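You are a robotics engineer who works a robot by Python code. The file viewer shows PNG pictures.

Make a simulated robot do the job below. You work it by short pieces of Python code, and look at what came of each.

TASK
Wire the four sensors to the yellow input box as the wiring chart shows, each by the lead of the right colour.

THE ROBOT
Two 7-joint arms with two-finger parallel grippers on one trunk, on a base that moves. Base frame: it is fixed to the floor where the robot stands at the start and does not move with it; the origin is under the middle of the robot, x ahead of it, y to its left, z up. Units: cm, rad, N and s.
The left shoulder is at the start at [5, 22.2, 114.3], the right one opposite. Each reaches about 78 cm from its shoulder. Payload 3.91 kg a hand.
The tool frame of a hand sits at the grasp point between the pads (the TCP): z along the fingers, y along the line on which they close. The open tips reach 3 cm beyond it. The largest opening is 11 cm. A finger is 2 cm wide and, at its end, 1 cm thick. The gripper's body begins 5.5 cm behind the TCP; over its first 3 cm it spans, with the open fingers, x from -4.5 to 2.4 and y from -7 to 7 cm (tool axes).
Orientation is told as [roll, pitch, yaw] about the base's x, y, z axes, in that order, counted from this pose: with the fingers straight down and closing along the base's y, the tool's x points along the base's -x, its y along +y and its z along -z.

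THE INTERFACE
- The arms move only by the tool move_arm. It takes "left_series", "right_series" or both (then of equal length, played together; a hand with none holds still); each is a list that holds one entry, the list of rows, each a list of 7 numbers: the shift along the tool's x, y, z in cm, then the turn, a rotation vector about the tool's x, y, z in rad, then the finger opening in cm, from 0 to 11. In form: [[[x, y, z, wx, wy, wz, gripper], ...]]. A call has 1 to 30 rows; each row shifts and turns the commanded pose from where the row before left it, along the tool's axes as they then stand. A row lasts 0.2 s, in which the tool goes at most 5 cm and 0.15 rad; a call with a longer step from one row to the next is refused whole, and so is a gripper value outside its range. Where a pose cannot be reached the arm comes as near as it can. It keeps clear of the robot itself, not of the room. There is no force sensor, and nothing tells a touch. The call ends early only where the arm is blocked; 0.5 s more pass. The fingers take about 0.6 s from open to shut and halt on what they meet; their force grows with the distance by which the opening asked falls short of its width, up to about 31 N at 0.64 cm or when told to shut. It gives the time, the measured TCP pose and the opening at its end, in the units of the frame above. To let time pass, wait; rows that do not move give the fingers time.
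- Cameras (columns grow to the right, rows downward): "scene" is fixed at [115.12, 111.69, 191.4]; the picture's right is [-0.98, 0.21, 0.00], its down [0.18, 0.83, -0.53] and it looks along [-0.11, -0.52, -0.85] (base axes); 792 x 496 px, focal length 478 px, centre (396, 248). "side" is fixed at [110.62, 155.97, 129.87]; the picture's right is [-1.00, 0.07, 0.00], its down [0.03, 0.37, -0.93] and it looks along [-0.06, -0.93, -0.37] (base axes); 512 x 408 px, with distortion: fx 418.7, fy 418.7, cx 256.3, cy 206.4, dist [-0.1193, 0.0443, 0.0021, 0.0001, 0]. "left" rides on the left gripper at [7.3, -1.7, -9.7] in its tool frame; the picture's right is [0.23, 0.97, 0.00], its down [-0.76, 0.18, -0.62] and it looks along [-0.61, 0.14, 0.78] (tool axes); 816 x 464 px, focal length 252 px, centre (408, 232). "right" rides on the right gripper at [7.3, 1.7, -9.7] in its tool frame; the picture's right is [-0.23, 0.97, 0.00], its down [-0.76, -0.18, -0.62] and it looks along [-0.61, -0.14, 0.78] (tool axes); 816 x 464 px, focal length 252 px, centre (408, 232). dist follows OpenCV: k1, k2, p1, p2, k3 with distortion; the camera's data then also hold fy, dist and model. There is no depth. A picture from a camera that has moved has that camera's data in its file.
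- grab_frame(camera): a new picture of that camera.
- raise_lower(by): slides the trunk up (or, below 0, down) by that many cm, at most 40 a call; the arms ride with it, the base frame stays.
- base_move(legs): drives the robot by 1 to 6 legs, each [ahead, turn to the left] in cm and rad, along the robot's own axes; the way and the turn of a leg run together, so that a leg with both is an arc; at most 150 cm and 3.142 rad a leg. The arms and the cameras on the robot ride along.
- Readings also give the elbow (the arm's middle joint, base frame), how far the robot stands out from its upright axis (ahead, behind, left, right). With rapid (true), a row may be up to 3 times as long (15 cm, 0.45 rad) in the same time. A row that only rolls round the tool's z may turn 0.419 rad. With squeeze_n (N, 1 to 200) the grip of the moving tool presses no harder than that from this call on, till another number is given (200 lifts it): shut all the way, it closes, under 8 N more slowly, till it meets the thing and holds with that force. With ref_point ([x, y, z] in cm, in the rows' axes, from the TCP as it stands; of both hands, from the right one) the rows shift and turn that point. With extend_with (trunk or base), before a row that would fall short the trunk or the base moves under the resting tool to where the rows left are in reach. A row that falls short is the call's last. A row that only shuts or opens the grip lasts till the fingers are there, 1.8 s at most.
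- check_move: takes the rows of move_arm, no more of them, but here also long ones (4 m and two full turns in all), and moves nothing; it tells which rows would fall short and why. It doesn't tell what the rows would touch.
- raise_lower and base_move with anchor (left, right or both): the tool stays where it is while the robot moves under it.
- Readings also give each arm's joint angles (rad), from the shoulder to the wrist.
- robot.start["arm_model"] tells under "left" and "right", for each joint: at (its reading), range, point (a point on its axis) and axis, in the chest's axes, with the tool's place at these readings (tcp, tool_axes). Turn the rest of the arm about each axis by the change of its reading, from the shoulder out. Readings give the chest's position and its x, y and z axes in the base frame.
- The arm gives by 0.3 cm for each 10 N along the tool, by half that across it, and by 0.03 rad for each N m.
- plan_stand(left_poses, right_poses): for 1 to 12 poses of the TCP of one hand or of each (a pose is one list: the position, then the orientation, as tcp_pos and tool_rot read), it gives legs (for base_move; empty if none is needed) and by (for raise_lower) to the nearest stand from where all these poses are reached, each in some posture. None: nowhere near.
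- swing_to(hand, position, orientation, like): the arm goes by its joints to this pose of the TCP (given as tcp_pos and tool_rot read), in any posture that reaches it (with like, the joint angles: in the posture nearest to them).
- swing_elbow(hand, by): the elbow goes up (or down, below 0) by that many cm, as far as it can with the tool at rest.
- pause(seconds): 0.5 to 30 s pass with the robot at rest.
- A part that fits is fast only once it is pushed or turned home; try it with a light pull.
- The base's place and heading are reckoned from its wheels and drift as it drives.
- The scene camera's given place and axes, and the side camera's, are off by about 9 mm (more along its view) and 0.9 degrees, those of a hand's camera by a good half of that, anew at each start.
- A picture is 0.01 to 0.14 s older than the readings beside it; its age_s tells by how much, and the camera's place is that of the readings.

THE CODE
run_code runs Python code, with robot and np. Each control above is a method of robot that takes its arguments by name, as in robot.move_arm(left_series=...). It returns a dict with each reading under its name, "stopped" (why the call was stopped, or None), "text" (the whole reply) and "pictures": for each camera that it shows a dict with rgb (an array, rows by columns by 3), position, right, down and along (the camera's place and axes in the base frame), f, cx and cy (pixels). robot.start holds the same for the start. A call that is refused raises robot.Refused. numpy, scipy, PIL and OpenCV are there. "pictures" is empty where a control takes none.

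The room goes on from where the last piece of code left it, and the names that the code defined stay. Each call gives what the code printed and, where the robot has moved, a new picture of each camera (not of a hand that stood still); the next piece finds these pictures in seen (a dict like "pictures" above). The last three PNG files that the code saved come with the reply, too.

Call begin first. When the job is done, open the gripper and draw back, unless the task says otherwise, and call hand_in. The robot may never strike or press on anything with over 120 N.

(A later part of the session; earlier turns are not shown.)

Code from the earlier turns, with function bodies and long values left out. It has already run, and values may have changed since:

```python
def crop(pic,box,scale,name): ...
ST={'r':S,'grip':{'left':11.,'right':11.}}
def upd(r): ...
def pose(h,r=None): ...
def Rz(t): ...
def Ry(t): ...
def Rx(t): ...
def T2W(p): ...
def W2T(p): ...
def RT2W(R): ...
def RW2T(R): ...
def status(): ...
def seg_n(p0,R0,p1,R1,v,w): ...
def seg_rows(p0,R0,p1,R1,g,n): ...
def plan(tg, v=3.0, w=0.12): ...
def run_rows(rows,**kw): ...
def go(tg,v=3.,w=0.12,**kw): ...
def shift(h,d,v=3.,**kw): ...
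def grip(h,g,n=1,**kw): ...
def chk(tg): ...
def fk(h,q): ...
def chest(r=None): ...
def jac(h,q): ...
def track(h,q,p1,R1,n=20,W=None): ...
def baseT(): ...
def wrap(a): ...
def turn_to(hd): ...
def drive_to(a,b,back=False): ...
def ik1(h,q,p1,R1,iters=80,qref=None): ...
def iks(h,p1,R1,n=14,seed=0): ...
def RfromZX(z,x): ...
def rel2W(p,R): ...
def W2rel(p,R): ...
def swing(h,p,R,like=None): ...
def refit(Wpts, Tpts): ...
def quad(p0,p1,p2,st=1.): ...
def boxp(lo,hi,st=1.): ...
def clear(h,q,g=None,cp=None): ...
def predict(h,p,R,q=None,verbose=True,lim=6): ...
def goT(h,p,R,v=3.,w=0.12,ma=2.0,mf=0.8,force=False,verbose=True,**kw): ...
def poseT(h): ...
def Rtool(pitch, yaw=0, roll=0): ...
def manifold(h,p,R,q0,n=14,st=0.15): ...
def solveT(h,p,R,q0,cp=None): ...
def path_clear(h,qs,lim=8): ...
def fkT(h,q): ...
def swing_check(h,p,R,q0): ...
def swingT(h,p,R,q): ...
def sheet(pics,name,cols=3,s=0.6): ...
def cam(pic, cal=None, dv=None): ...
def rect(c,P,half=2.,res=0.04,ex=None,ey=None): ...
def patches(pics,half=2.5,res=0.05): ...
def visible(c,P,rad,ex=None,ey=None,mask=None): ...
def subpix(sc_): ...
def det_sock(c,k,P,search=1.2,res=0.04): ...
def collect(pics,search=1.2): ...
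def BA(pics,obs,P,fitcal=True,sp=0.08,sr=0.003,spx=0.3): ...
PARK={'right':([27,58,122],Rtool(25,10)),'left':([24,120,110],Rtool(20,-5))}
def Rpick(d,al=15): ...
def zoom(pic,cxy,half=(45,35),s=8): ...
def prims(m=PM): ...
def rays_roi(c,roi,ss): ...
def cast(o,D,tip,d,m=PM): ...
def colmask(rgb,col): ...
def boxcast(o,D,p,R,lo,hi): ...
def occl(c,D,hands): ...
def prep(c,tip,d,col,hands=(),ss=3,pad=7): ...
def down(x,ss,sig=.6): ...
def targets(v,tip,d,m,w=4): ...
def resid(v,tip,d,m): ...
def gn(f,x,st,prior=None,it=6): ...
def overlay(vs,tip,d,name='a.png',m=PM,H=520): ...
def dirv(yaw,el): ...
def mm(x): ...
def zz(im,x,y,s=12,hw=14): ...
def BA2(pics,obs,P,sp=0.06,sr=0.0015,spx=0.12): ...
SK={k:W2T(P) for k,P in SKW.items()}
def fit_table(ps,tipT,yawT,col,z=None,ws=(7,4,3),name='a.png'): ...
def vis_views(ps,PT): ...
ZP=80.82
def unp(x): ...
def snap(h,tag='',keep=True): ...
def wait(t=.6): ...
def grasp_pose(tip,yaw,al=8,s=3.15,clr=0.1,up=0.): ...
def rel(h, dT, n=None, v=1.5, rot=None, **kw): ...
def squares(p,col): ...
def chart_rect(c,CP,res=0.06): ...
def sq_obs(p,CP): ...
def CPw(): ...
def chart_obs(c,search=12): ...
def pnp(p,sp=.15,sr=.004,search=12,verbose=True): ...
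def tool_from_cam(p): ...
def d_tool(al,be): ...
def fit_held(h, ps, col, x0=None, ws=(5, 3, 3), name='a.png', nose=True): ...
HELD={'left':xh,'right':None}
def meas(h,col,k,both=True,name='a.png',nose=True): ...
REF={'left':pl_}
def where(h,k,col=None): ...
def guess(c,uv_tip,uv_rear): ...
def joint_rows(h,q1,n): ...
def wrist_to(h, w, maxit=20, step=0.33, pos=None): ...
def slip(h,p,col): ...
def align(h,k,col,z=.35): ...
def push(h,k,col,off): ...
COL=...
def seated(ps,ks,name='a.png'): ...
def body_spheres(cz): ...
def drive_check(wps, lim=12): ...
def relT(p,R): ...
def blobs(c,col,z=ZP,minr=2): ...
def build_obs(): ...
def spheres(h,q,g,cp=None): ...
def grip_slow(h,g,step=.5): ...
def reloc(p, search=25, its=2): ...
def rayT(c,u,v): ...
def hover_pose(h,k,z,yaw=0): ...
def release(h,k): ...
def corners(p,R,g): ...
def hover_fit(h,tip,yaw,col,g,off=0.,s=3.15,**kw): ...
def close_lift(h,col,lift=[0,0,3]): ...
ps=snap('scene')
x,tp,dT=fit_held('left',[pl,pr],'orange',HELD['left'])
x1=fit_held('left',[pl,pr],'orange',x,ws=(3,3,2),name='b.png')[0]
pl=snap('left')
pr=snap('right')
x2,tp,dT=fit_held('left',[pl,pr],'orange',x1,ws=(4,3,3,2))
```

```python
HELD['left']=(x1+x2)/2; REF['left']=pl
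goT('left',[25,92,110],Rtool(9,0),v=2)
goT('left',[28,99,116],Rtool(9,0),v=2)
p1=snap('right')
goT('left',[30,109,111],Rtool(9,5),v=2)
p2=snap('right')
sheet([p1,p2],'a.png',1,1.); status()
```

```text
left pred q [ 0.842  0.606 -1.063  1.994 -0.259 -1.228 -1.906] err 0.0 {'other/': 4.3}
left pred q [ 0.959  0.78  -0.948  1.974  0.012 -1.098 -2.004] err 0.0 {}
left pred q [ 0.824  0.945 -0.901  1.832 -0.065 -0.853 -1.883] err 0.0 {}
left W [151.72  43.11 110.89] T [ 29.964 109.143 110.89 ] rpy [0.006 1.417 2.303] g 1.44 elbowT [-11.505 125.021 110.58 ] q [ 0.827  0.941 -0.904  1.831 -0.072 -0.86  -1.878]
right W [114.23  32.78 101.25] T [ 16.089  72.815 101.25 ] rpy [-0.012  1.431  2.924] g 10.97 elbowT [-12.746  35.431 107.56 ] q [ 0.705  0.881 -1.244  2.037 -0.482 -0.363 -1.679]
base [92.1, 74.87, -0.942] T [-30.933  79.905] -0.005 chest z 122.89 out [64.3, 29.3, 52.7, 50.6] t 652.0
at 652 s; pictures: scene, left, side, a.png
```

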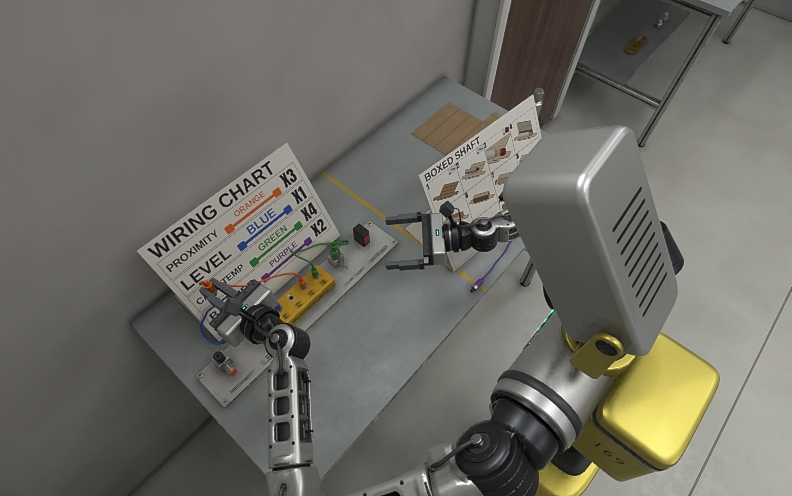

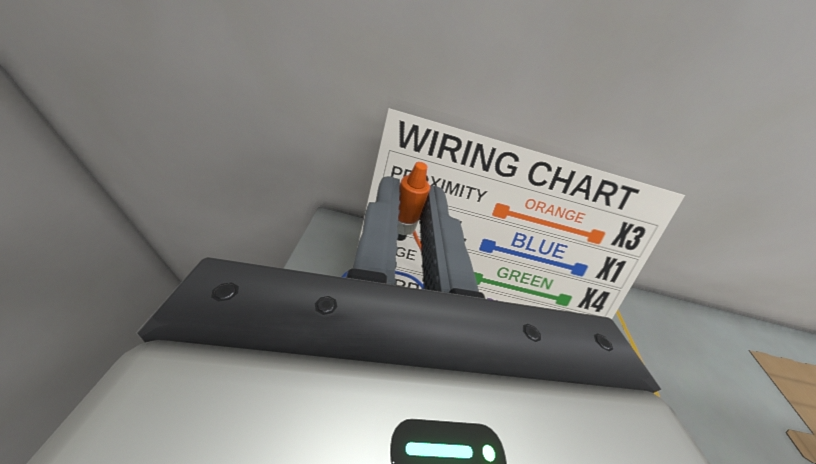

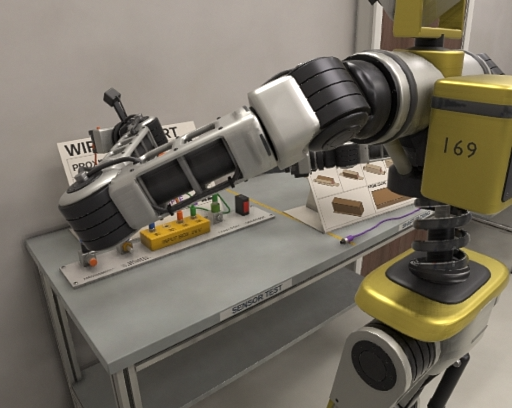

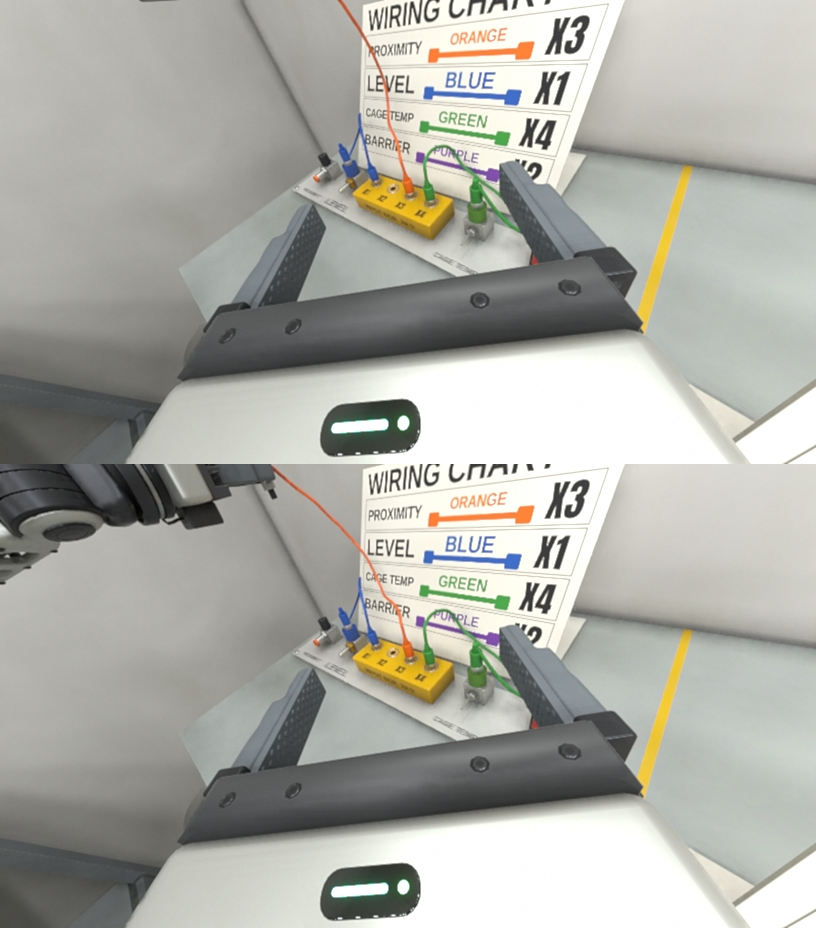

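```python
goT('left',[30.5,114,102],Rtool(8,10),v=2)
p,R=hover_pose('left','prox',2.5,10); goT('left',p,R,v=2); wait(.5)
off,d=where('left','prox','orange'); p2=snap('right'); crop(p2,(280,60,540,250),3.5,'a.png'); status()
```

```text
left pred q [ 0.624  0.9   -0.858  1.626 -0.404 -0.716 -1.624] err 0.0 {}
left pred q [ 0.476  0.733 -0.776  1.303 -0.911 -0.529 -1.239] err 0.0 {'sensors/fing': 3.9, 'sensors/body': 5.3}
  off [0.062 0.171 2.463] tilt [-0.001  0.008] readz 91.99 g 1.44 slip px [-0.858  0.081]
left W [157.75  46.51  91.99] T [ 30.795 116.015  91.99 ] rpy [0.068 1.45  2.448] g 1.44 elbowT [-14.346 120.767 102.79 ] q [ 0.475  0.731 -0.775  1.306 -0.902 -0.531 -1.25 ]
right W [114.23  32.79 101.26] T [ 16.081  72.821 101.26 ] rpy [-0.012  1.431  2.924] g 10.97 elbowT [-12.746  35.431 107.56 ] q [ 0.705  0.881 -1.244  2.037 -0.482 -0.363 -1.679]
base [92.1, 74.88, -0.942] T [-30.941  79.911] -0.005 chest z 122.89 out [65.1, 29.3, 48.2, 50.6] t 656.6
at 657 s; pictures: scene, left, side, a.png
```

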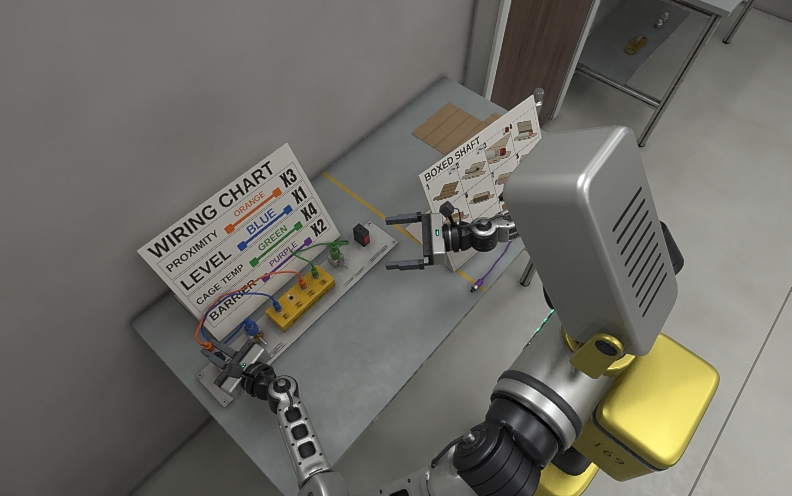

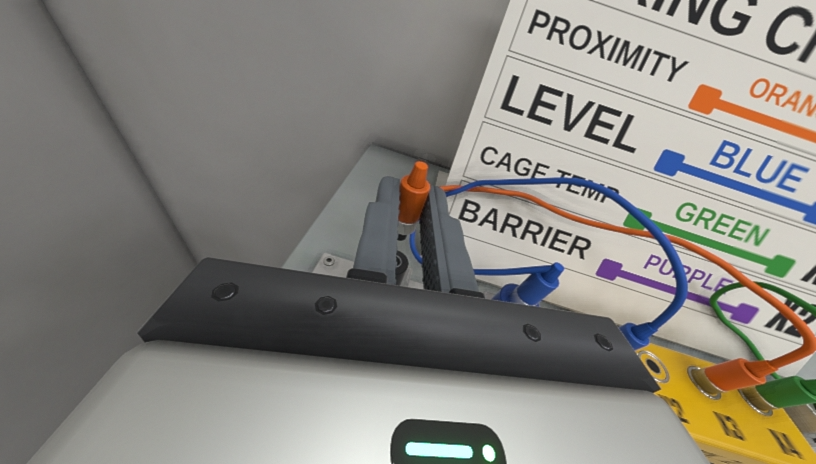

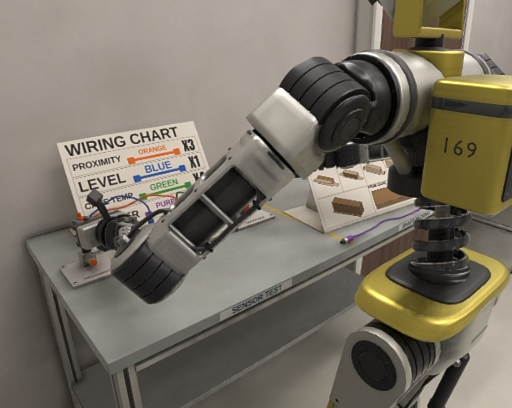

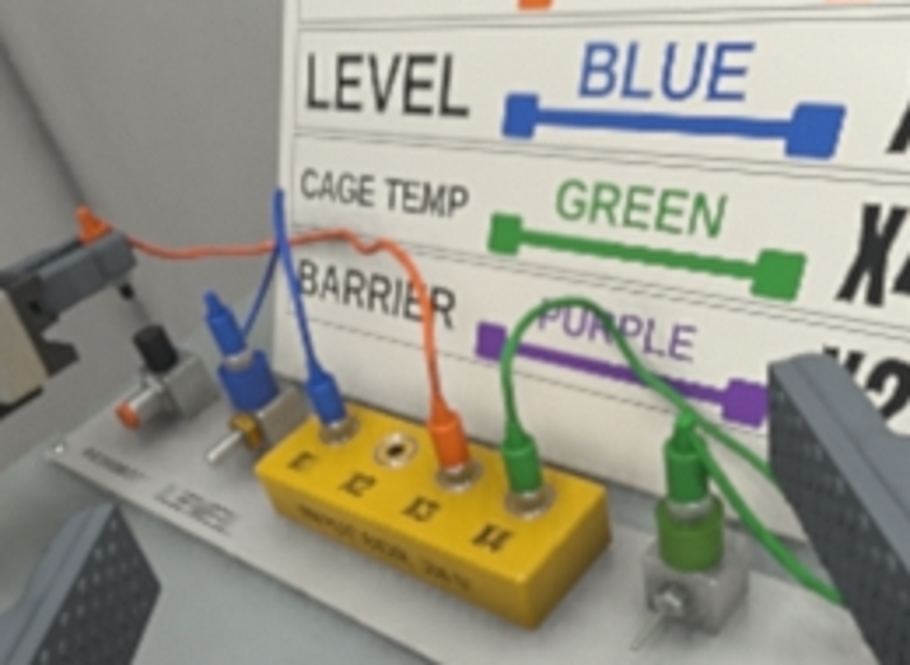

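```python
REFold=REF['left']; REF['left']=ST['own']
pnp(ST['own'])
xx=fit_held('left',[ST['own']],'orange',HELD['left'],ws=(3,2),name='b.png')[0]
off=align('left','prox','orange',z=.4); print(off)
crop(ST['own'],(340,140,480,300),5,'a.png')
```

```text
left pnp 26 0 med px 0.04 sock px [] dvT [ 0.031  0.067 -0.001] [-0.003 -0.002  0.001]
held [ 0.488 -0.044  1.88   0.136 -0.013] e 0.106 tipT [ 32.737 116.52   89.137] dT [ 0.017  0.007 -1.   ] tcpT [ 30.798 116.111  92.024]
  off [0.062 0.171 2.463] tilt [-0.001  0.008] readz 91.99 g 1.44 slip px [-0.036 -0.013]
  off [ 0.068 -0.047  0.468] tilt [-0.003  0.007] readz 90.05 g 1.44 slip px [-0.253 -0.634]
  off [-0.012  0.057  0.433] tilt [-0.003  0.008] readz 89.98 g 1.44 slip px [-0.228 -0.56 ]
  off [-0.083 -0.019  0.452] tilt [-0.003  0.008] readz 90.04 g 1.44 slip px [-0.26  -0.577]
  off [ 0.041 -0.036  0.327] tilt [-0.002  0.008] readz 89.9 g 1.44 slip px [-0.252 -0.56 ]
[ 0.041 -0.036  0.327]
at 660 s; pictures: scene, left, side, b.png, a.png
```

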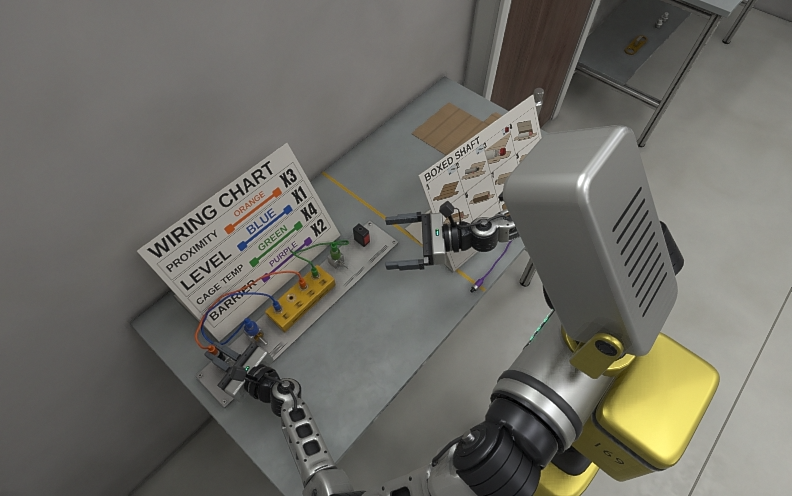

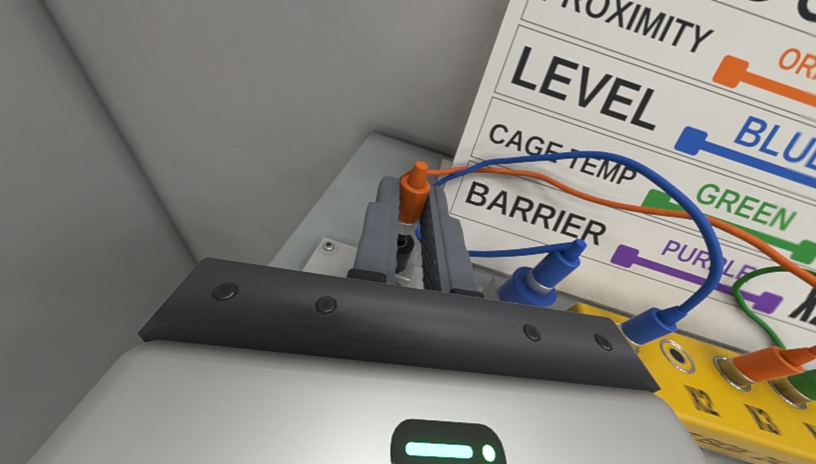

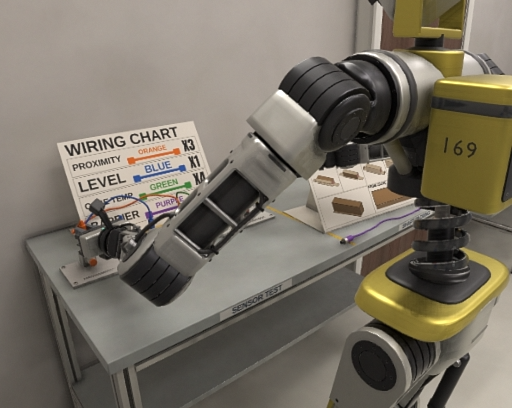

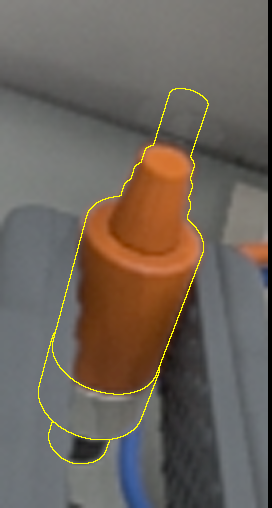

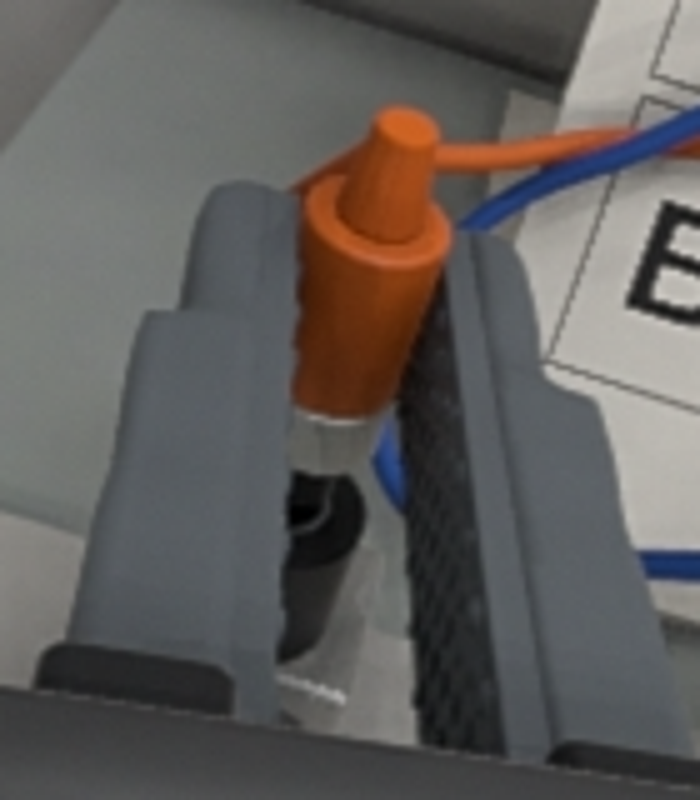

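```python
off,d=where('left','prox','orange')
if np.hypot(*off[:2])<.09:
    ok=push('left','prox','orange',off); print(ok)
p2=snap('right'); crop(p2,(280,100,400,220),7,'a.png')
```

```text
off [-0.023  0.062  0.448] tilt [-0.003  0.008] readz 90.03 g 1.44 slip px [-0.226 -0.591]
cmd 0.1  off [-0.04   0.038  0.09 ] tilt [-0.002  0.008] readz 89.64 g 1.44 slip px [-0.245 -0.563]
cmd -0.25  off [-0.085  0.032 -0.136] tilt [-0.001  0.01 ] readz 89.46 g 1.44 slip px [-0.279 -0.491]
cmd -0.6  off [-0.085  0.034 -0.251] tilt [0.001 0.011] readz 89.28 g 1.44 slip px [-0.266 -0.392]
cmd -0.85  off [-0.085  0.034 -0.437] tilt [0.005 0.011] readz 89.02 g 1.44 slip px [-0.242 -0.219]
cmd -1.1  off [-0.081  0.035 -0.517] tilt [0.007 0.011] readz 88.96 g 1.44 slip px [-0.269 -0.355]
cmd -1.35  off [-0.08   0.036 -0.566] tilt [0.009 0.011] readz 88.97 g 1.44 slip px [-0.258 -0.34 ]
cmd -1.6  off [-0.071  0.037 -0.938] tilt [0.008 0.01 ] readz 88.62 g 1.44 slip px [-0.201  0.005]
cmd -1.85  off [-0.065  0.036 -0.991] tilt [0.011 0.013] readz 88.57 g 1.44 slip px [-0.216 -0.063]
cmd -2.1  off [-0.068  0.036 -0.989] tilt [0.014 0.013] readz 88.5 g 1.44 slip px [-0.203 -0.109]
cmd -0.74  off [-0.068  0.033 -0.993] tilt [-0.008  0.009] readz 88.51 g 1.44 slip px [-0.217 -0.006]
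cmd -1.04  off [-0.074  0.031 -0.991] tilt [-0.007  0.008] readz 88.5 g 1.44 slip px [-0.211  0.032]
depth -0.989089543402244 after pull -0.99050309721855
True
at 667 s; pictures: scene, left, side, a.png
```

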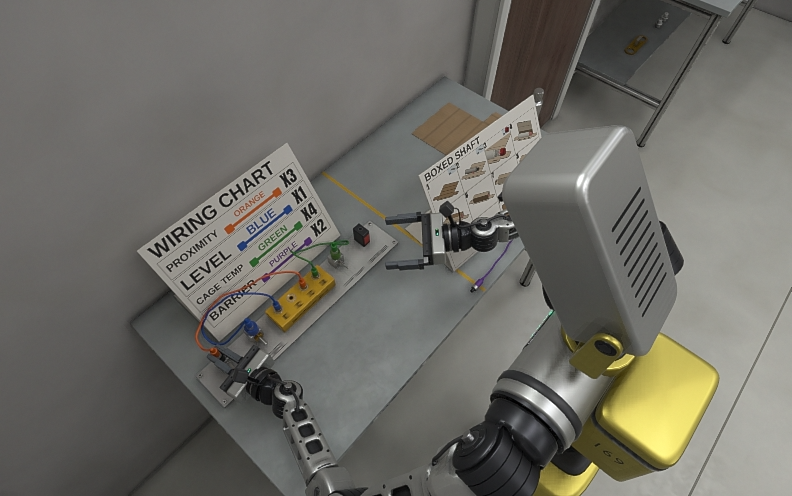

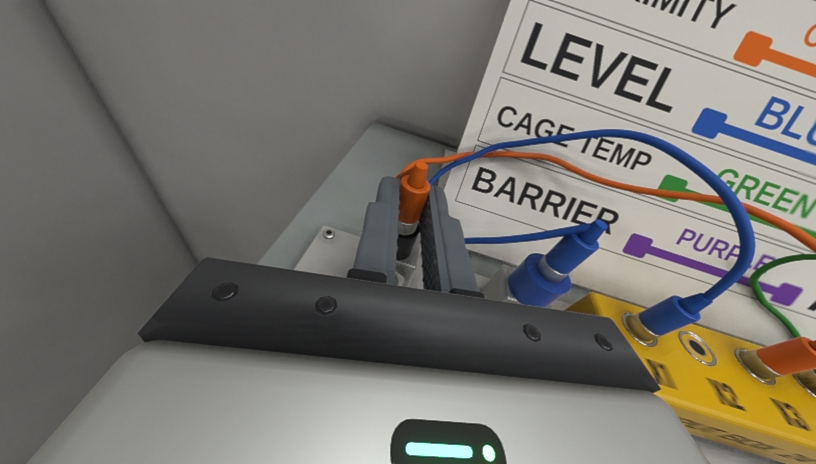

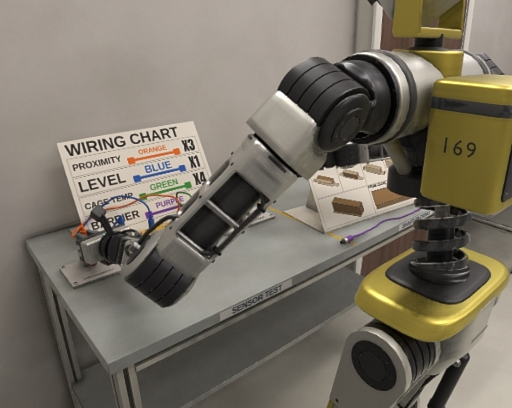

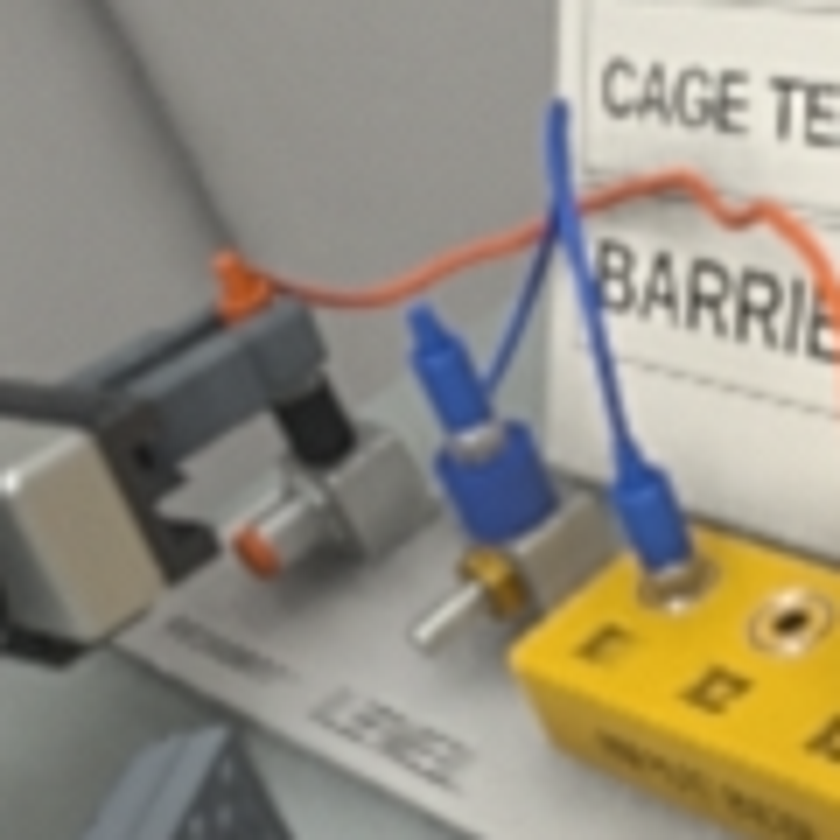

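```python
release('left','prox'); wait(.5)
pl=snap('left'); pnp(pl); print(COL)
seated([pl],['prox','level','X1','X3']); status()
```

```text
left pnp 30 0 med px 0.04 sock px [] dvT [0.007 0.014 0.01 ] [-0.001 -0.002  0.003]
{'X1': 'blue', 'level': 'blue', 'X2': 'purple', 'barrier': 'purple', 'X3': 'orange', 'prox': 'orange', 'X4': 'green', 'temp': 'green'}
prox 1 views: tip offset [-0.001  0.003 -1.043] tilt [-0.002 -0.001] e 0.2
level not visible
X1 not visible
X3 1 views: tip offset [-0.006 -0.004 -1.125] tilt [ 0.003 -0.001] e 0.26
left W [153.35  50.96  93.84] T [ 24.603 115.104  93.84 ] rpy [0.126 1.45  2.505] g 2.74 elbowT [-18.829 123.888 103.95 ] q [ 0.293  0.883 -0.73   1.635 -0.805 -0.682 -1.321]
right W [114.33  32.9  101.42] T [ 16.052  72.967 101.42 ] rpy [-0.011  1.431  2.922] g 10.97 elbowT [-12.58   35.607 107.63 ] q [ 0.705  0.881 -1.244  2.037 -0.482 -0.363 -1.679]
base [92.1, 74.88, -0.942] T [-30.941  79.911] -0.005 chest z 122.79 out [59.1, 29.3, 51.7, 50.6] t 671.5
at 671 s; pictures: scene, left, side, a.png
```

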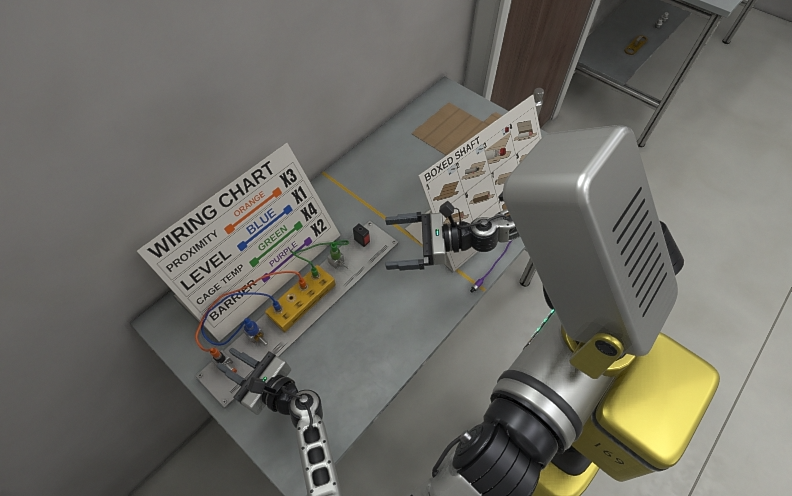

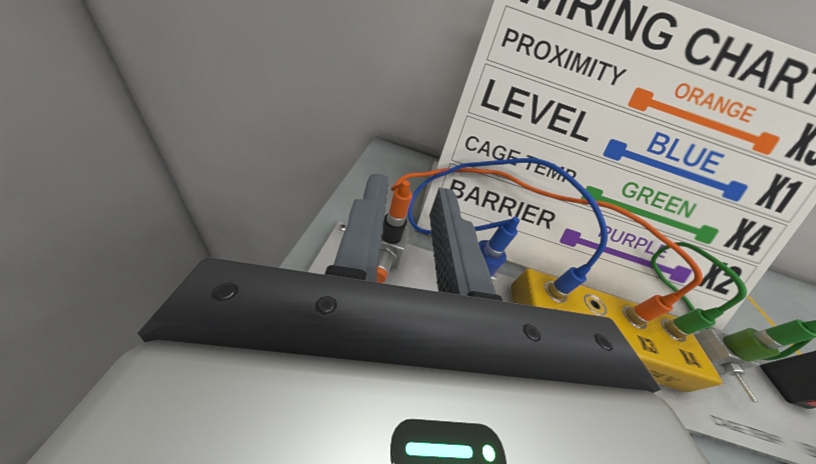

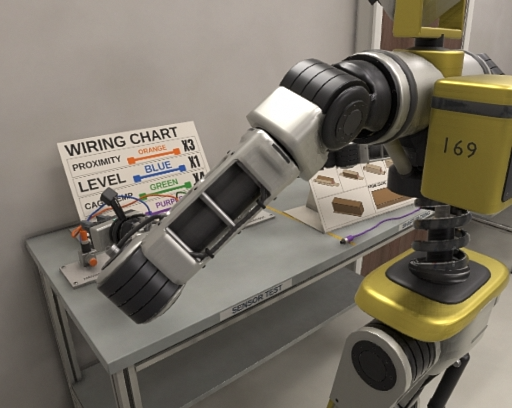

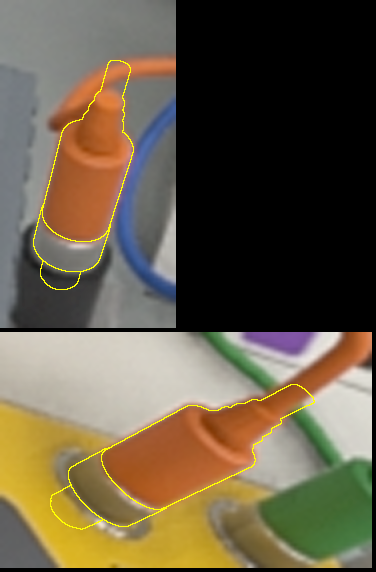

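```python
print(PARK)
goT('left',[20,116,106],Rtool(20,0))
def chain(h,wps,q=None):
    for p,R in wps:
        q,e,b=predict(h,T2W(p),RT2W(R),q=q)
    return q
tipP=np.array([1.2,61,ZP]); yawP=np.pi/2
pg,Rg=grasp_pose(tipP,yawP)
q=chain('right',[([8,72,105],Rtool(50,0)),([2,66,100],Rtool(90,-45)),(pg+[0,0,8],Rg),(pg,Rg),([4,75,92],Rg),([7,90,105],Rtool(80,-60)),([10,90,122],Rtool(40,-20)),([22,78,104],Rtool(8,-15))])
for yw in (0,-10,-20,-30):
    print(yw); chain('right',[(SK['barrier']+[0,0,2.15]-Rtool(8,yw)[:,2]*2.2,Rtool(8,yw))],q)
```

```text
{'right': ([20, 53, 124], array([[ 0.423,  0.   ,  0.906],
       [ 0.   , -1.   ,  0.   ],
       [ 0.906,  0.   , -0.423]])), 'left': ([24, 120, 110], array([[ 0.341, -0.087,  0.936],
       [-0.03 , -0.996, -0.082],
       [ 0.94 ,  0.   , -0.342]]))}
left pred q [ 0.506  1.411 -0.797  2.075  0.088 -0.628 -1.753] err 0.0 {}
  off left [0.084 0.2   0.3  ] 0.009
right pred q [ 1.095  0.511 -1.269  2.339  0.563 -1.909 -1.67 ] err 0.0 {}
right pred q [ 0.876  0.647 -0.955  2.217  1.2   -1.994 -1.04 ] err 0.0 {}
right pred q [ 0.444  1.005 -0.767  2.189  1.103 -1.562 -0.647] err 0.0 {'sign/fing': 4.2}
right pred q [ 0.339  0.937 -0.857  2.018  0.944 -1.386 -0.73 ] err 0.0 {'table/fing': 0.3, 'sign/fing': 0.4, 'sign/body': 3.7}
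right pred q [ 0.666  0.382 -0.98   1.969  0.874 -1.827 -0.381] err 0.0 {'table/fing': 1.0, 'sign/fing': 0.7, 'sign/body': 4.0}
right pred q [ 1.304 -0.206 -1.26   1.396  1.129 -2.007 -0.626] err 0.16 {}
right pred q [ 1.944 -0.24  -1.49   1.518  1.137 -1.988 -1.201] err 0.0 {}
right pred q [ 1.678 -0.048 -2.245  1.658  0.39  -1.735 -0.838] err 0.0 {}
0
right pred q [ 1.381  0.075 -2.566  1.192 -0.099 -1.194 -0.537] err 0.02 {'table/body': 5.2, 'sign/fing': 4.9, 'sign/body': 4.8, 'sensors/fing': 1.6, 'sensors/body': 4.0}
-10
right pred q [ 1.339  0.006 -2.505  1.106  0.083 -1.278 -0.635] err 0.0 {'table/body': 5.2, 'sensors/fing': 1.5, 'sensors/body': 2.5}
-20
right pred q [ 1.28  -0.073 -2.44   0.96   0.23  -1.347 -0.727] err 0.0 {'table/body': 5.2, 'box/body': 5.5, 'sensors/fing': 1.3, 'sensors/body': 1.5}
-30
right pred q [ 1.198 -0.177 -2.383  0.725  0.348 -1.386 -0.823] err 0.0 {'table/body': 5.2, 'chart/fing': 5.7, 'box/body': 4.0, 'sensors/fing': 1.3, 'sensors/body': 1.2}
at 673 s; pictures: scene, left, side
```

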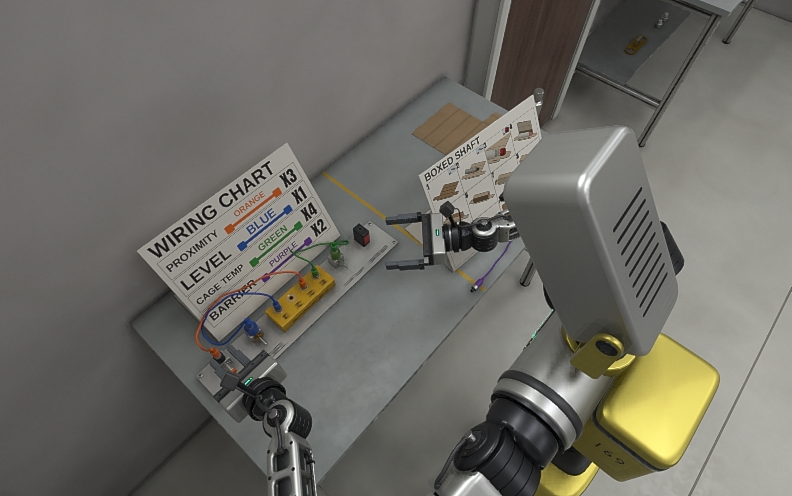

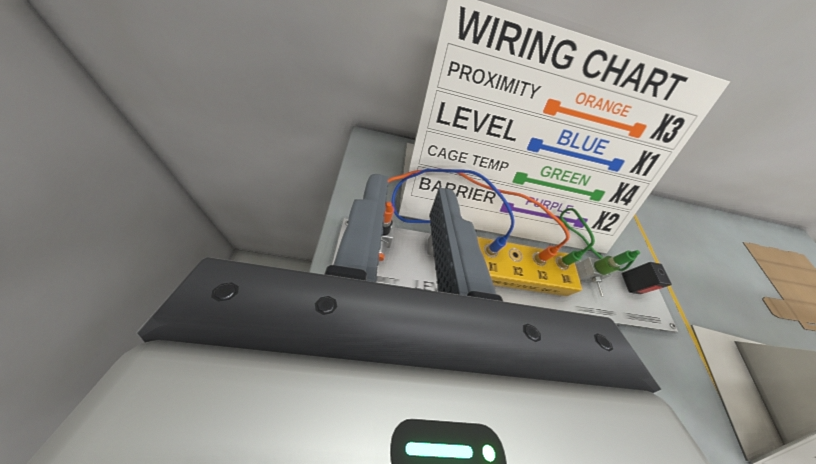

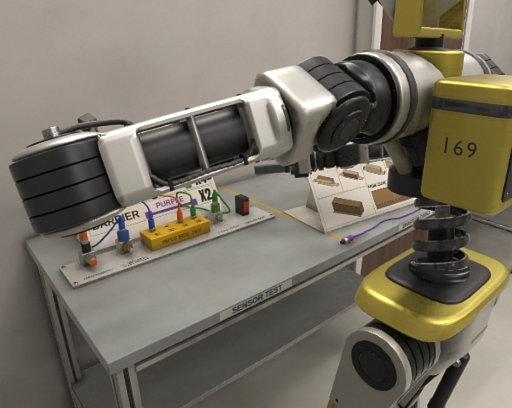

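```python
grip('right',3.6)
goT('right',[12,72,104],Rtool(35,10)); goT('right',[7,64,101],Rtool(75,-50)); goT('right',pg+[0,0,8],Rg); wait(.5)
pic=snap('right'); print(blobs(cam(pic),'purple')); status()
```

```text
right pred q [ 1.009  0.651 -1.343  2.325  0.217 -1.552 -1.831] err 0.0 {}
right pred q [ 1.054  0.634 -1.126  2.127  1.042 -2.007 -1.004] err 0.44 {}
right pred q [ 0.632  1.084 -1.015  2.186  1.151 -1.433 -0.591] err 0.0 {}
[(array([403. , 104.7]), 939, array([ 0.422, 55.249])), (array([190.2, 346.3]), 94, array([52.878, 89.768])), (array([729.7, 413. ]), 272, array([-152.993,  279.66 ])), (array([747.1, 414.8]), 108, array([-173.516,  297.496]))]
left W [151.43  55.38 106.28] T [ 19.905 116.174 106.28 ] rpy [-0.016  1.217  2.188] g 2.74 elbowT [-22.106 131.198 118.49 ] q [ 0.499  1.415 -0.798  2.073  0.082 -0.62  -1.752]
right W [92.94 35.67 91.18] T [ 1.154 57.37  91.18 ] rpy [-0.003 -0.138  0.637] g 3.61 elbowT [-15.218  31.477 113.65 ] q [ 0.784  1.122 -1.189  2.189  1.183 -1.363 -0.562]
base [92.1, 74.88, -0.942] T [-30.941  79.911] -0.005 chest z 123.27 out [54.1, 29.3, 58.0, 54.9] t 681.5
at 682 s; pictures: scene, right, side
```

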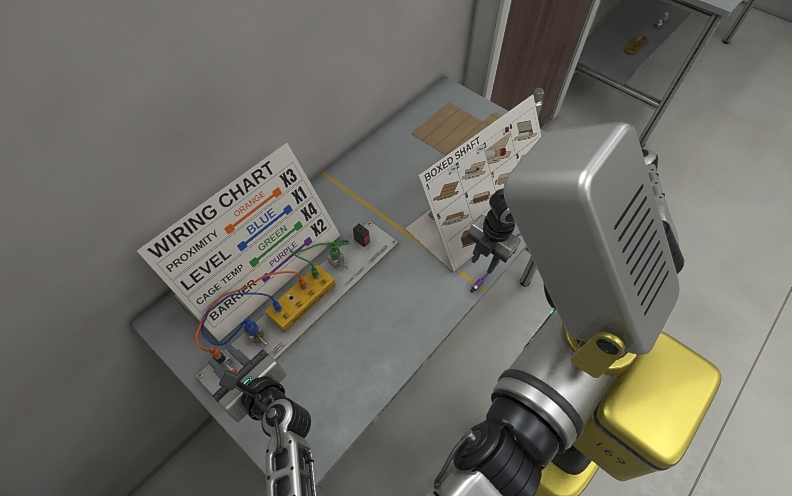

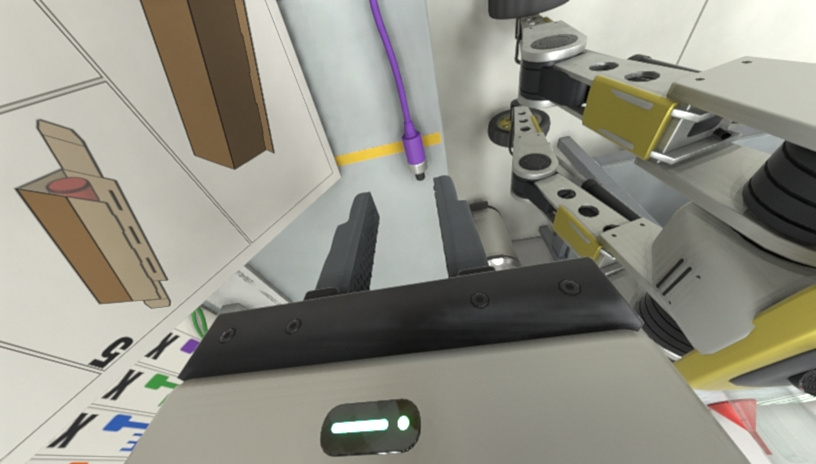

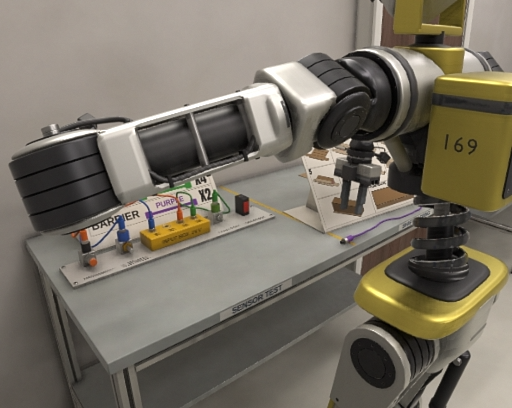

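```python
tip,yaw=guess(cam(pic),(420,179),(409,125)); print(tip,np.degrees(yaw))
tip,yaw,el,e=fit_table([pic],tip,yaw,'purple',z=ZP,name='b.png'); print(tip,np.degrees(yaw),e)
dp,rot,R=hover_fit('right',tip,yaw,'purple',g=3.6)
```

```text
[ 0.457 61.92  80.82 ] 88.54215840871706
[ 0.368 61.876 80.82 ] 89.64610892181823 0.08619425597789052
right pred q [ 0.686  1.052 -1.262  2.097  1.041 -1.255 -0.547] err 0.0 {'table/fing': 2.6, 'sign/fing': 5.5}
plug [ 0.283 62.042 80.82 ] 1.5691127833333667 0.09097607560570932 to go [ 0.165 -0.1   -2.188] turn [-0.     0.002  0.004]
at 683 s; pictures: scene, right, side, b.png, a.png
```

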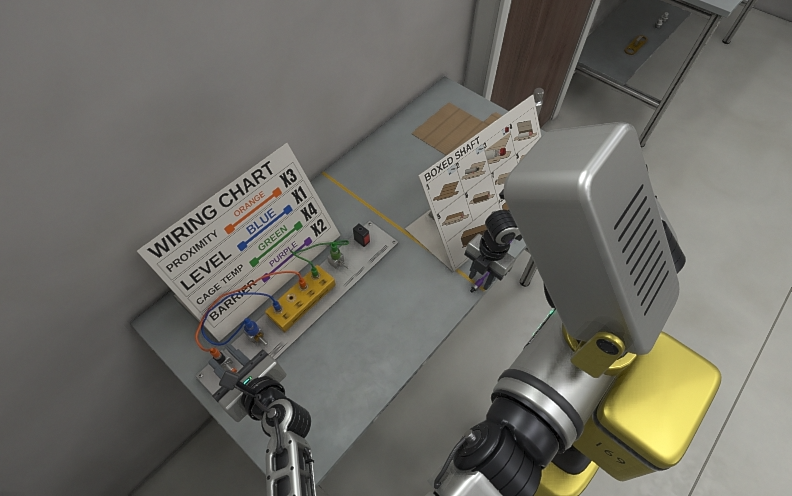

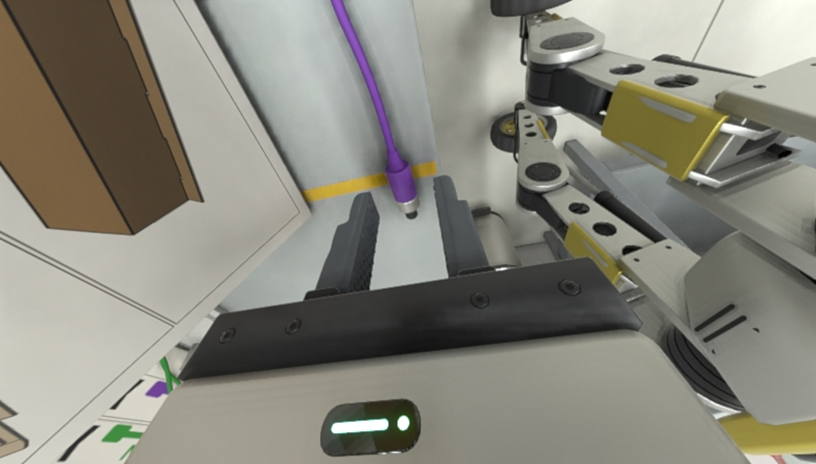

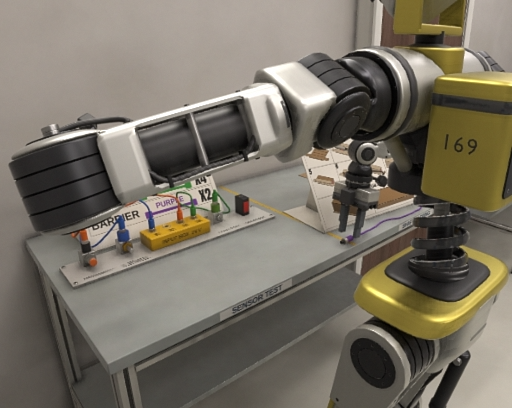

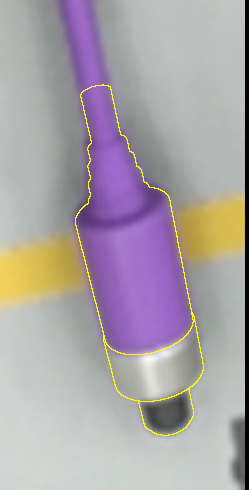

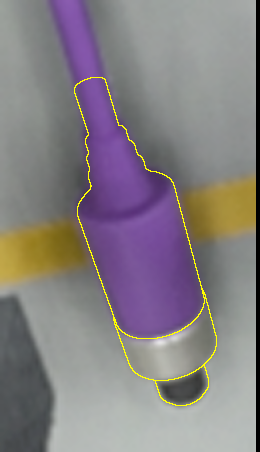

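```python
rel('right',dp,v=.7,rot=rot); print(poseT('right')[0])
close_lift('right','purple',lift=[0.5,1,2]); status()
```

```text
[ 0.378 58.511 83.24 ]
[ 0.617 58.447 83.07 ] 1.47
[ 0.871 59.501 85.03 ] 1.46
held [-0.002  0.023  2.166  0.131  0.004] e 0.091 tipT [ 0.84  62.973 82.833] dT [0.002 1.    0.002] tcpT [ 0.863 59.533 84.972]
left W [151.43  55.38 106.28] T [ 19.905 116.174 106.28 ] rpy [-0.016  1.217  2.188] g 2.74 elbowT [-21.633 131.048 118.89 ] q [ 0.499  1.415 -0.798  2.073  0.082 -0.62  -1.752]
right W [94.49 37.16 85.03] T [ 0.871 59.501 85.03 ] rpy [ 0.005 -0.133  0.627] g 1.46 elbowT [-14.4    33.383 110.11 ] q [ 0.686  1.    -1.258  2.068  1.026 -1.283 -0.534]
base [92.1, 74.88, -0.942] T [-30.941  79.911] -0.005 chest z 123.27 out [54.1, 29.3, 58.0, 52.9] t 686.4
at 686 s; pictures: scene, right, side, b.png, a.png
```

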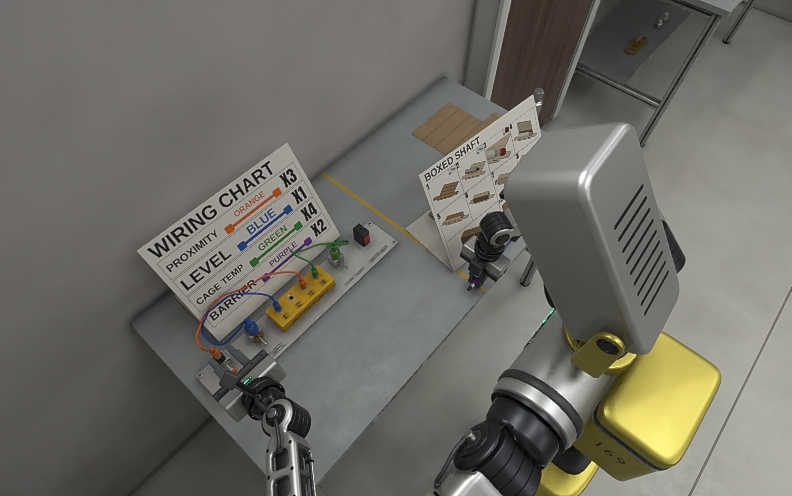

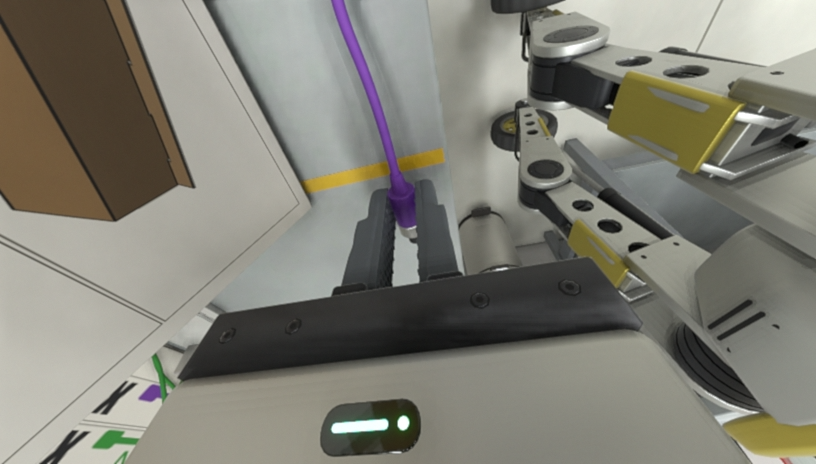

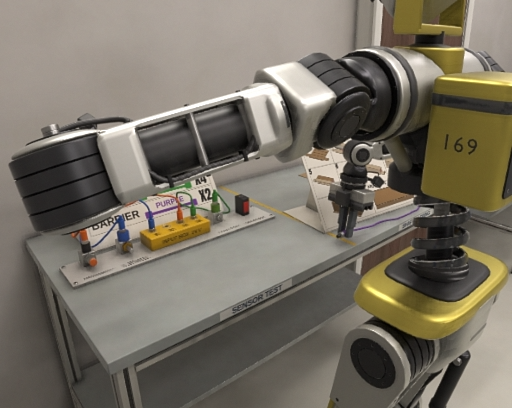

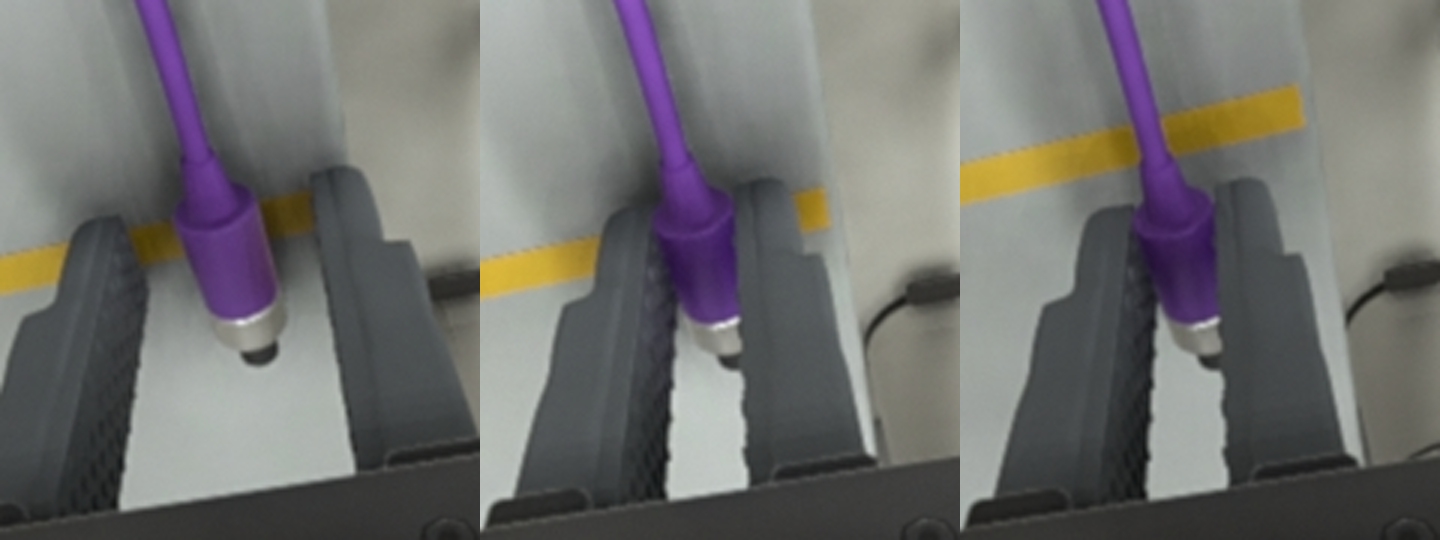

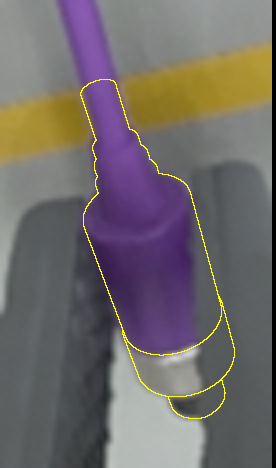

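```python
goT('right',[4,70,86],Rg,v=1.5)
p1=snap('right')
goT('right',[7,82,88],Rtool(90,-90),v=1.5)
p2=snap('right'); ps=snap('side'); crop(ps,(260,170,460,290),4.5,'a.png'); status()
```

```text
right pred q [ 0.783  0.638 -1.285  1.925  0.972 -1.445 -0.382] err 0.0 {'table/fing': 2.2}
right pred q [ 0.928  0.157 -1.347  1.563  0.934 -1.653 -0.267] err 0.0 {'table/fing': 3.3}
left W [151.41  55.37 106.28] T [ 19.901 116.152 106.28 ] rpy [-0.016  1.217  2.187] g 2.74 elbowT [-21.775 131.277 118.49 ] q [ 0.499  1.415 -0.798  2.073  0.082 -0.62  -1.752]
right W [116.11  45.71  88.06] T [ 6.783 81.986 88.06 ] rpy [ 0.    -0.003  0.635] g 1.46 elbowT [ -2.141  54.592 105.75 ] q [ 0.923  0.159 -1.34   1.573  0.932 -1.658 -0.265]
base [92.1, 74.88, -0.942] T [-30.941  79.911] -0.005 chest z 123.27 out [54.1, 29.3, 58.0, 30.9] t 690.7
at 691 s; pictures: scene, right, side, a.png
```

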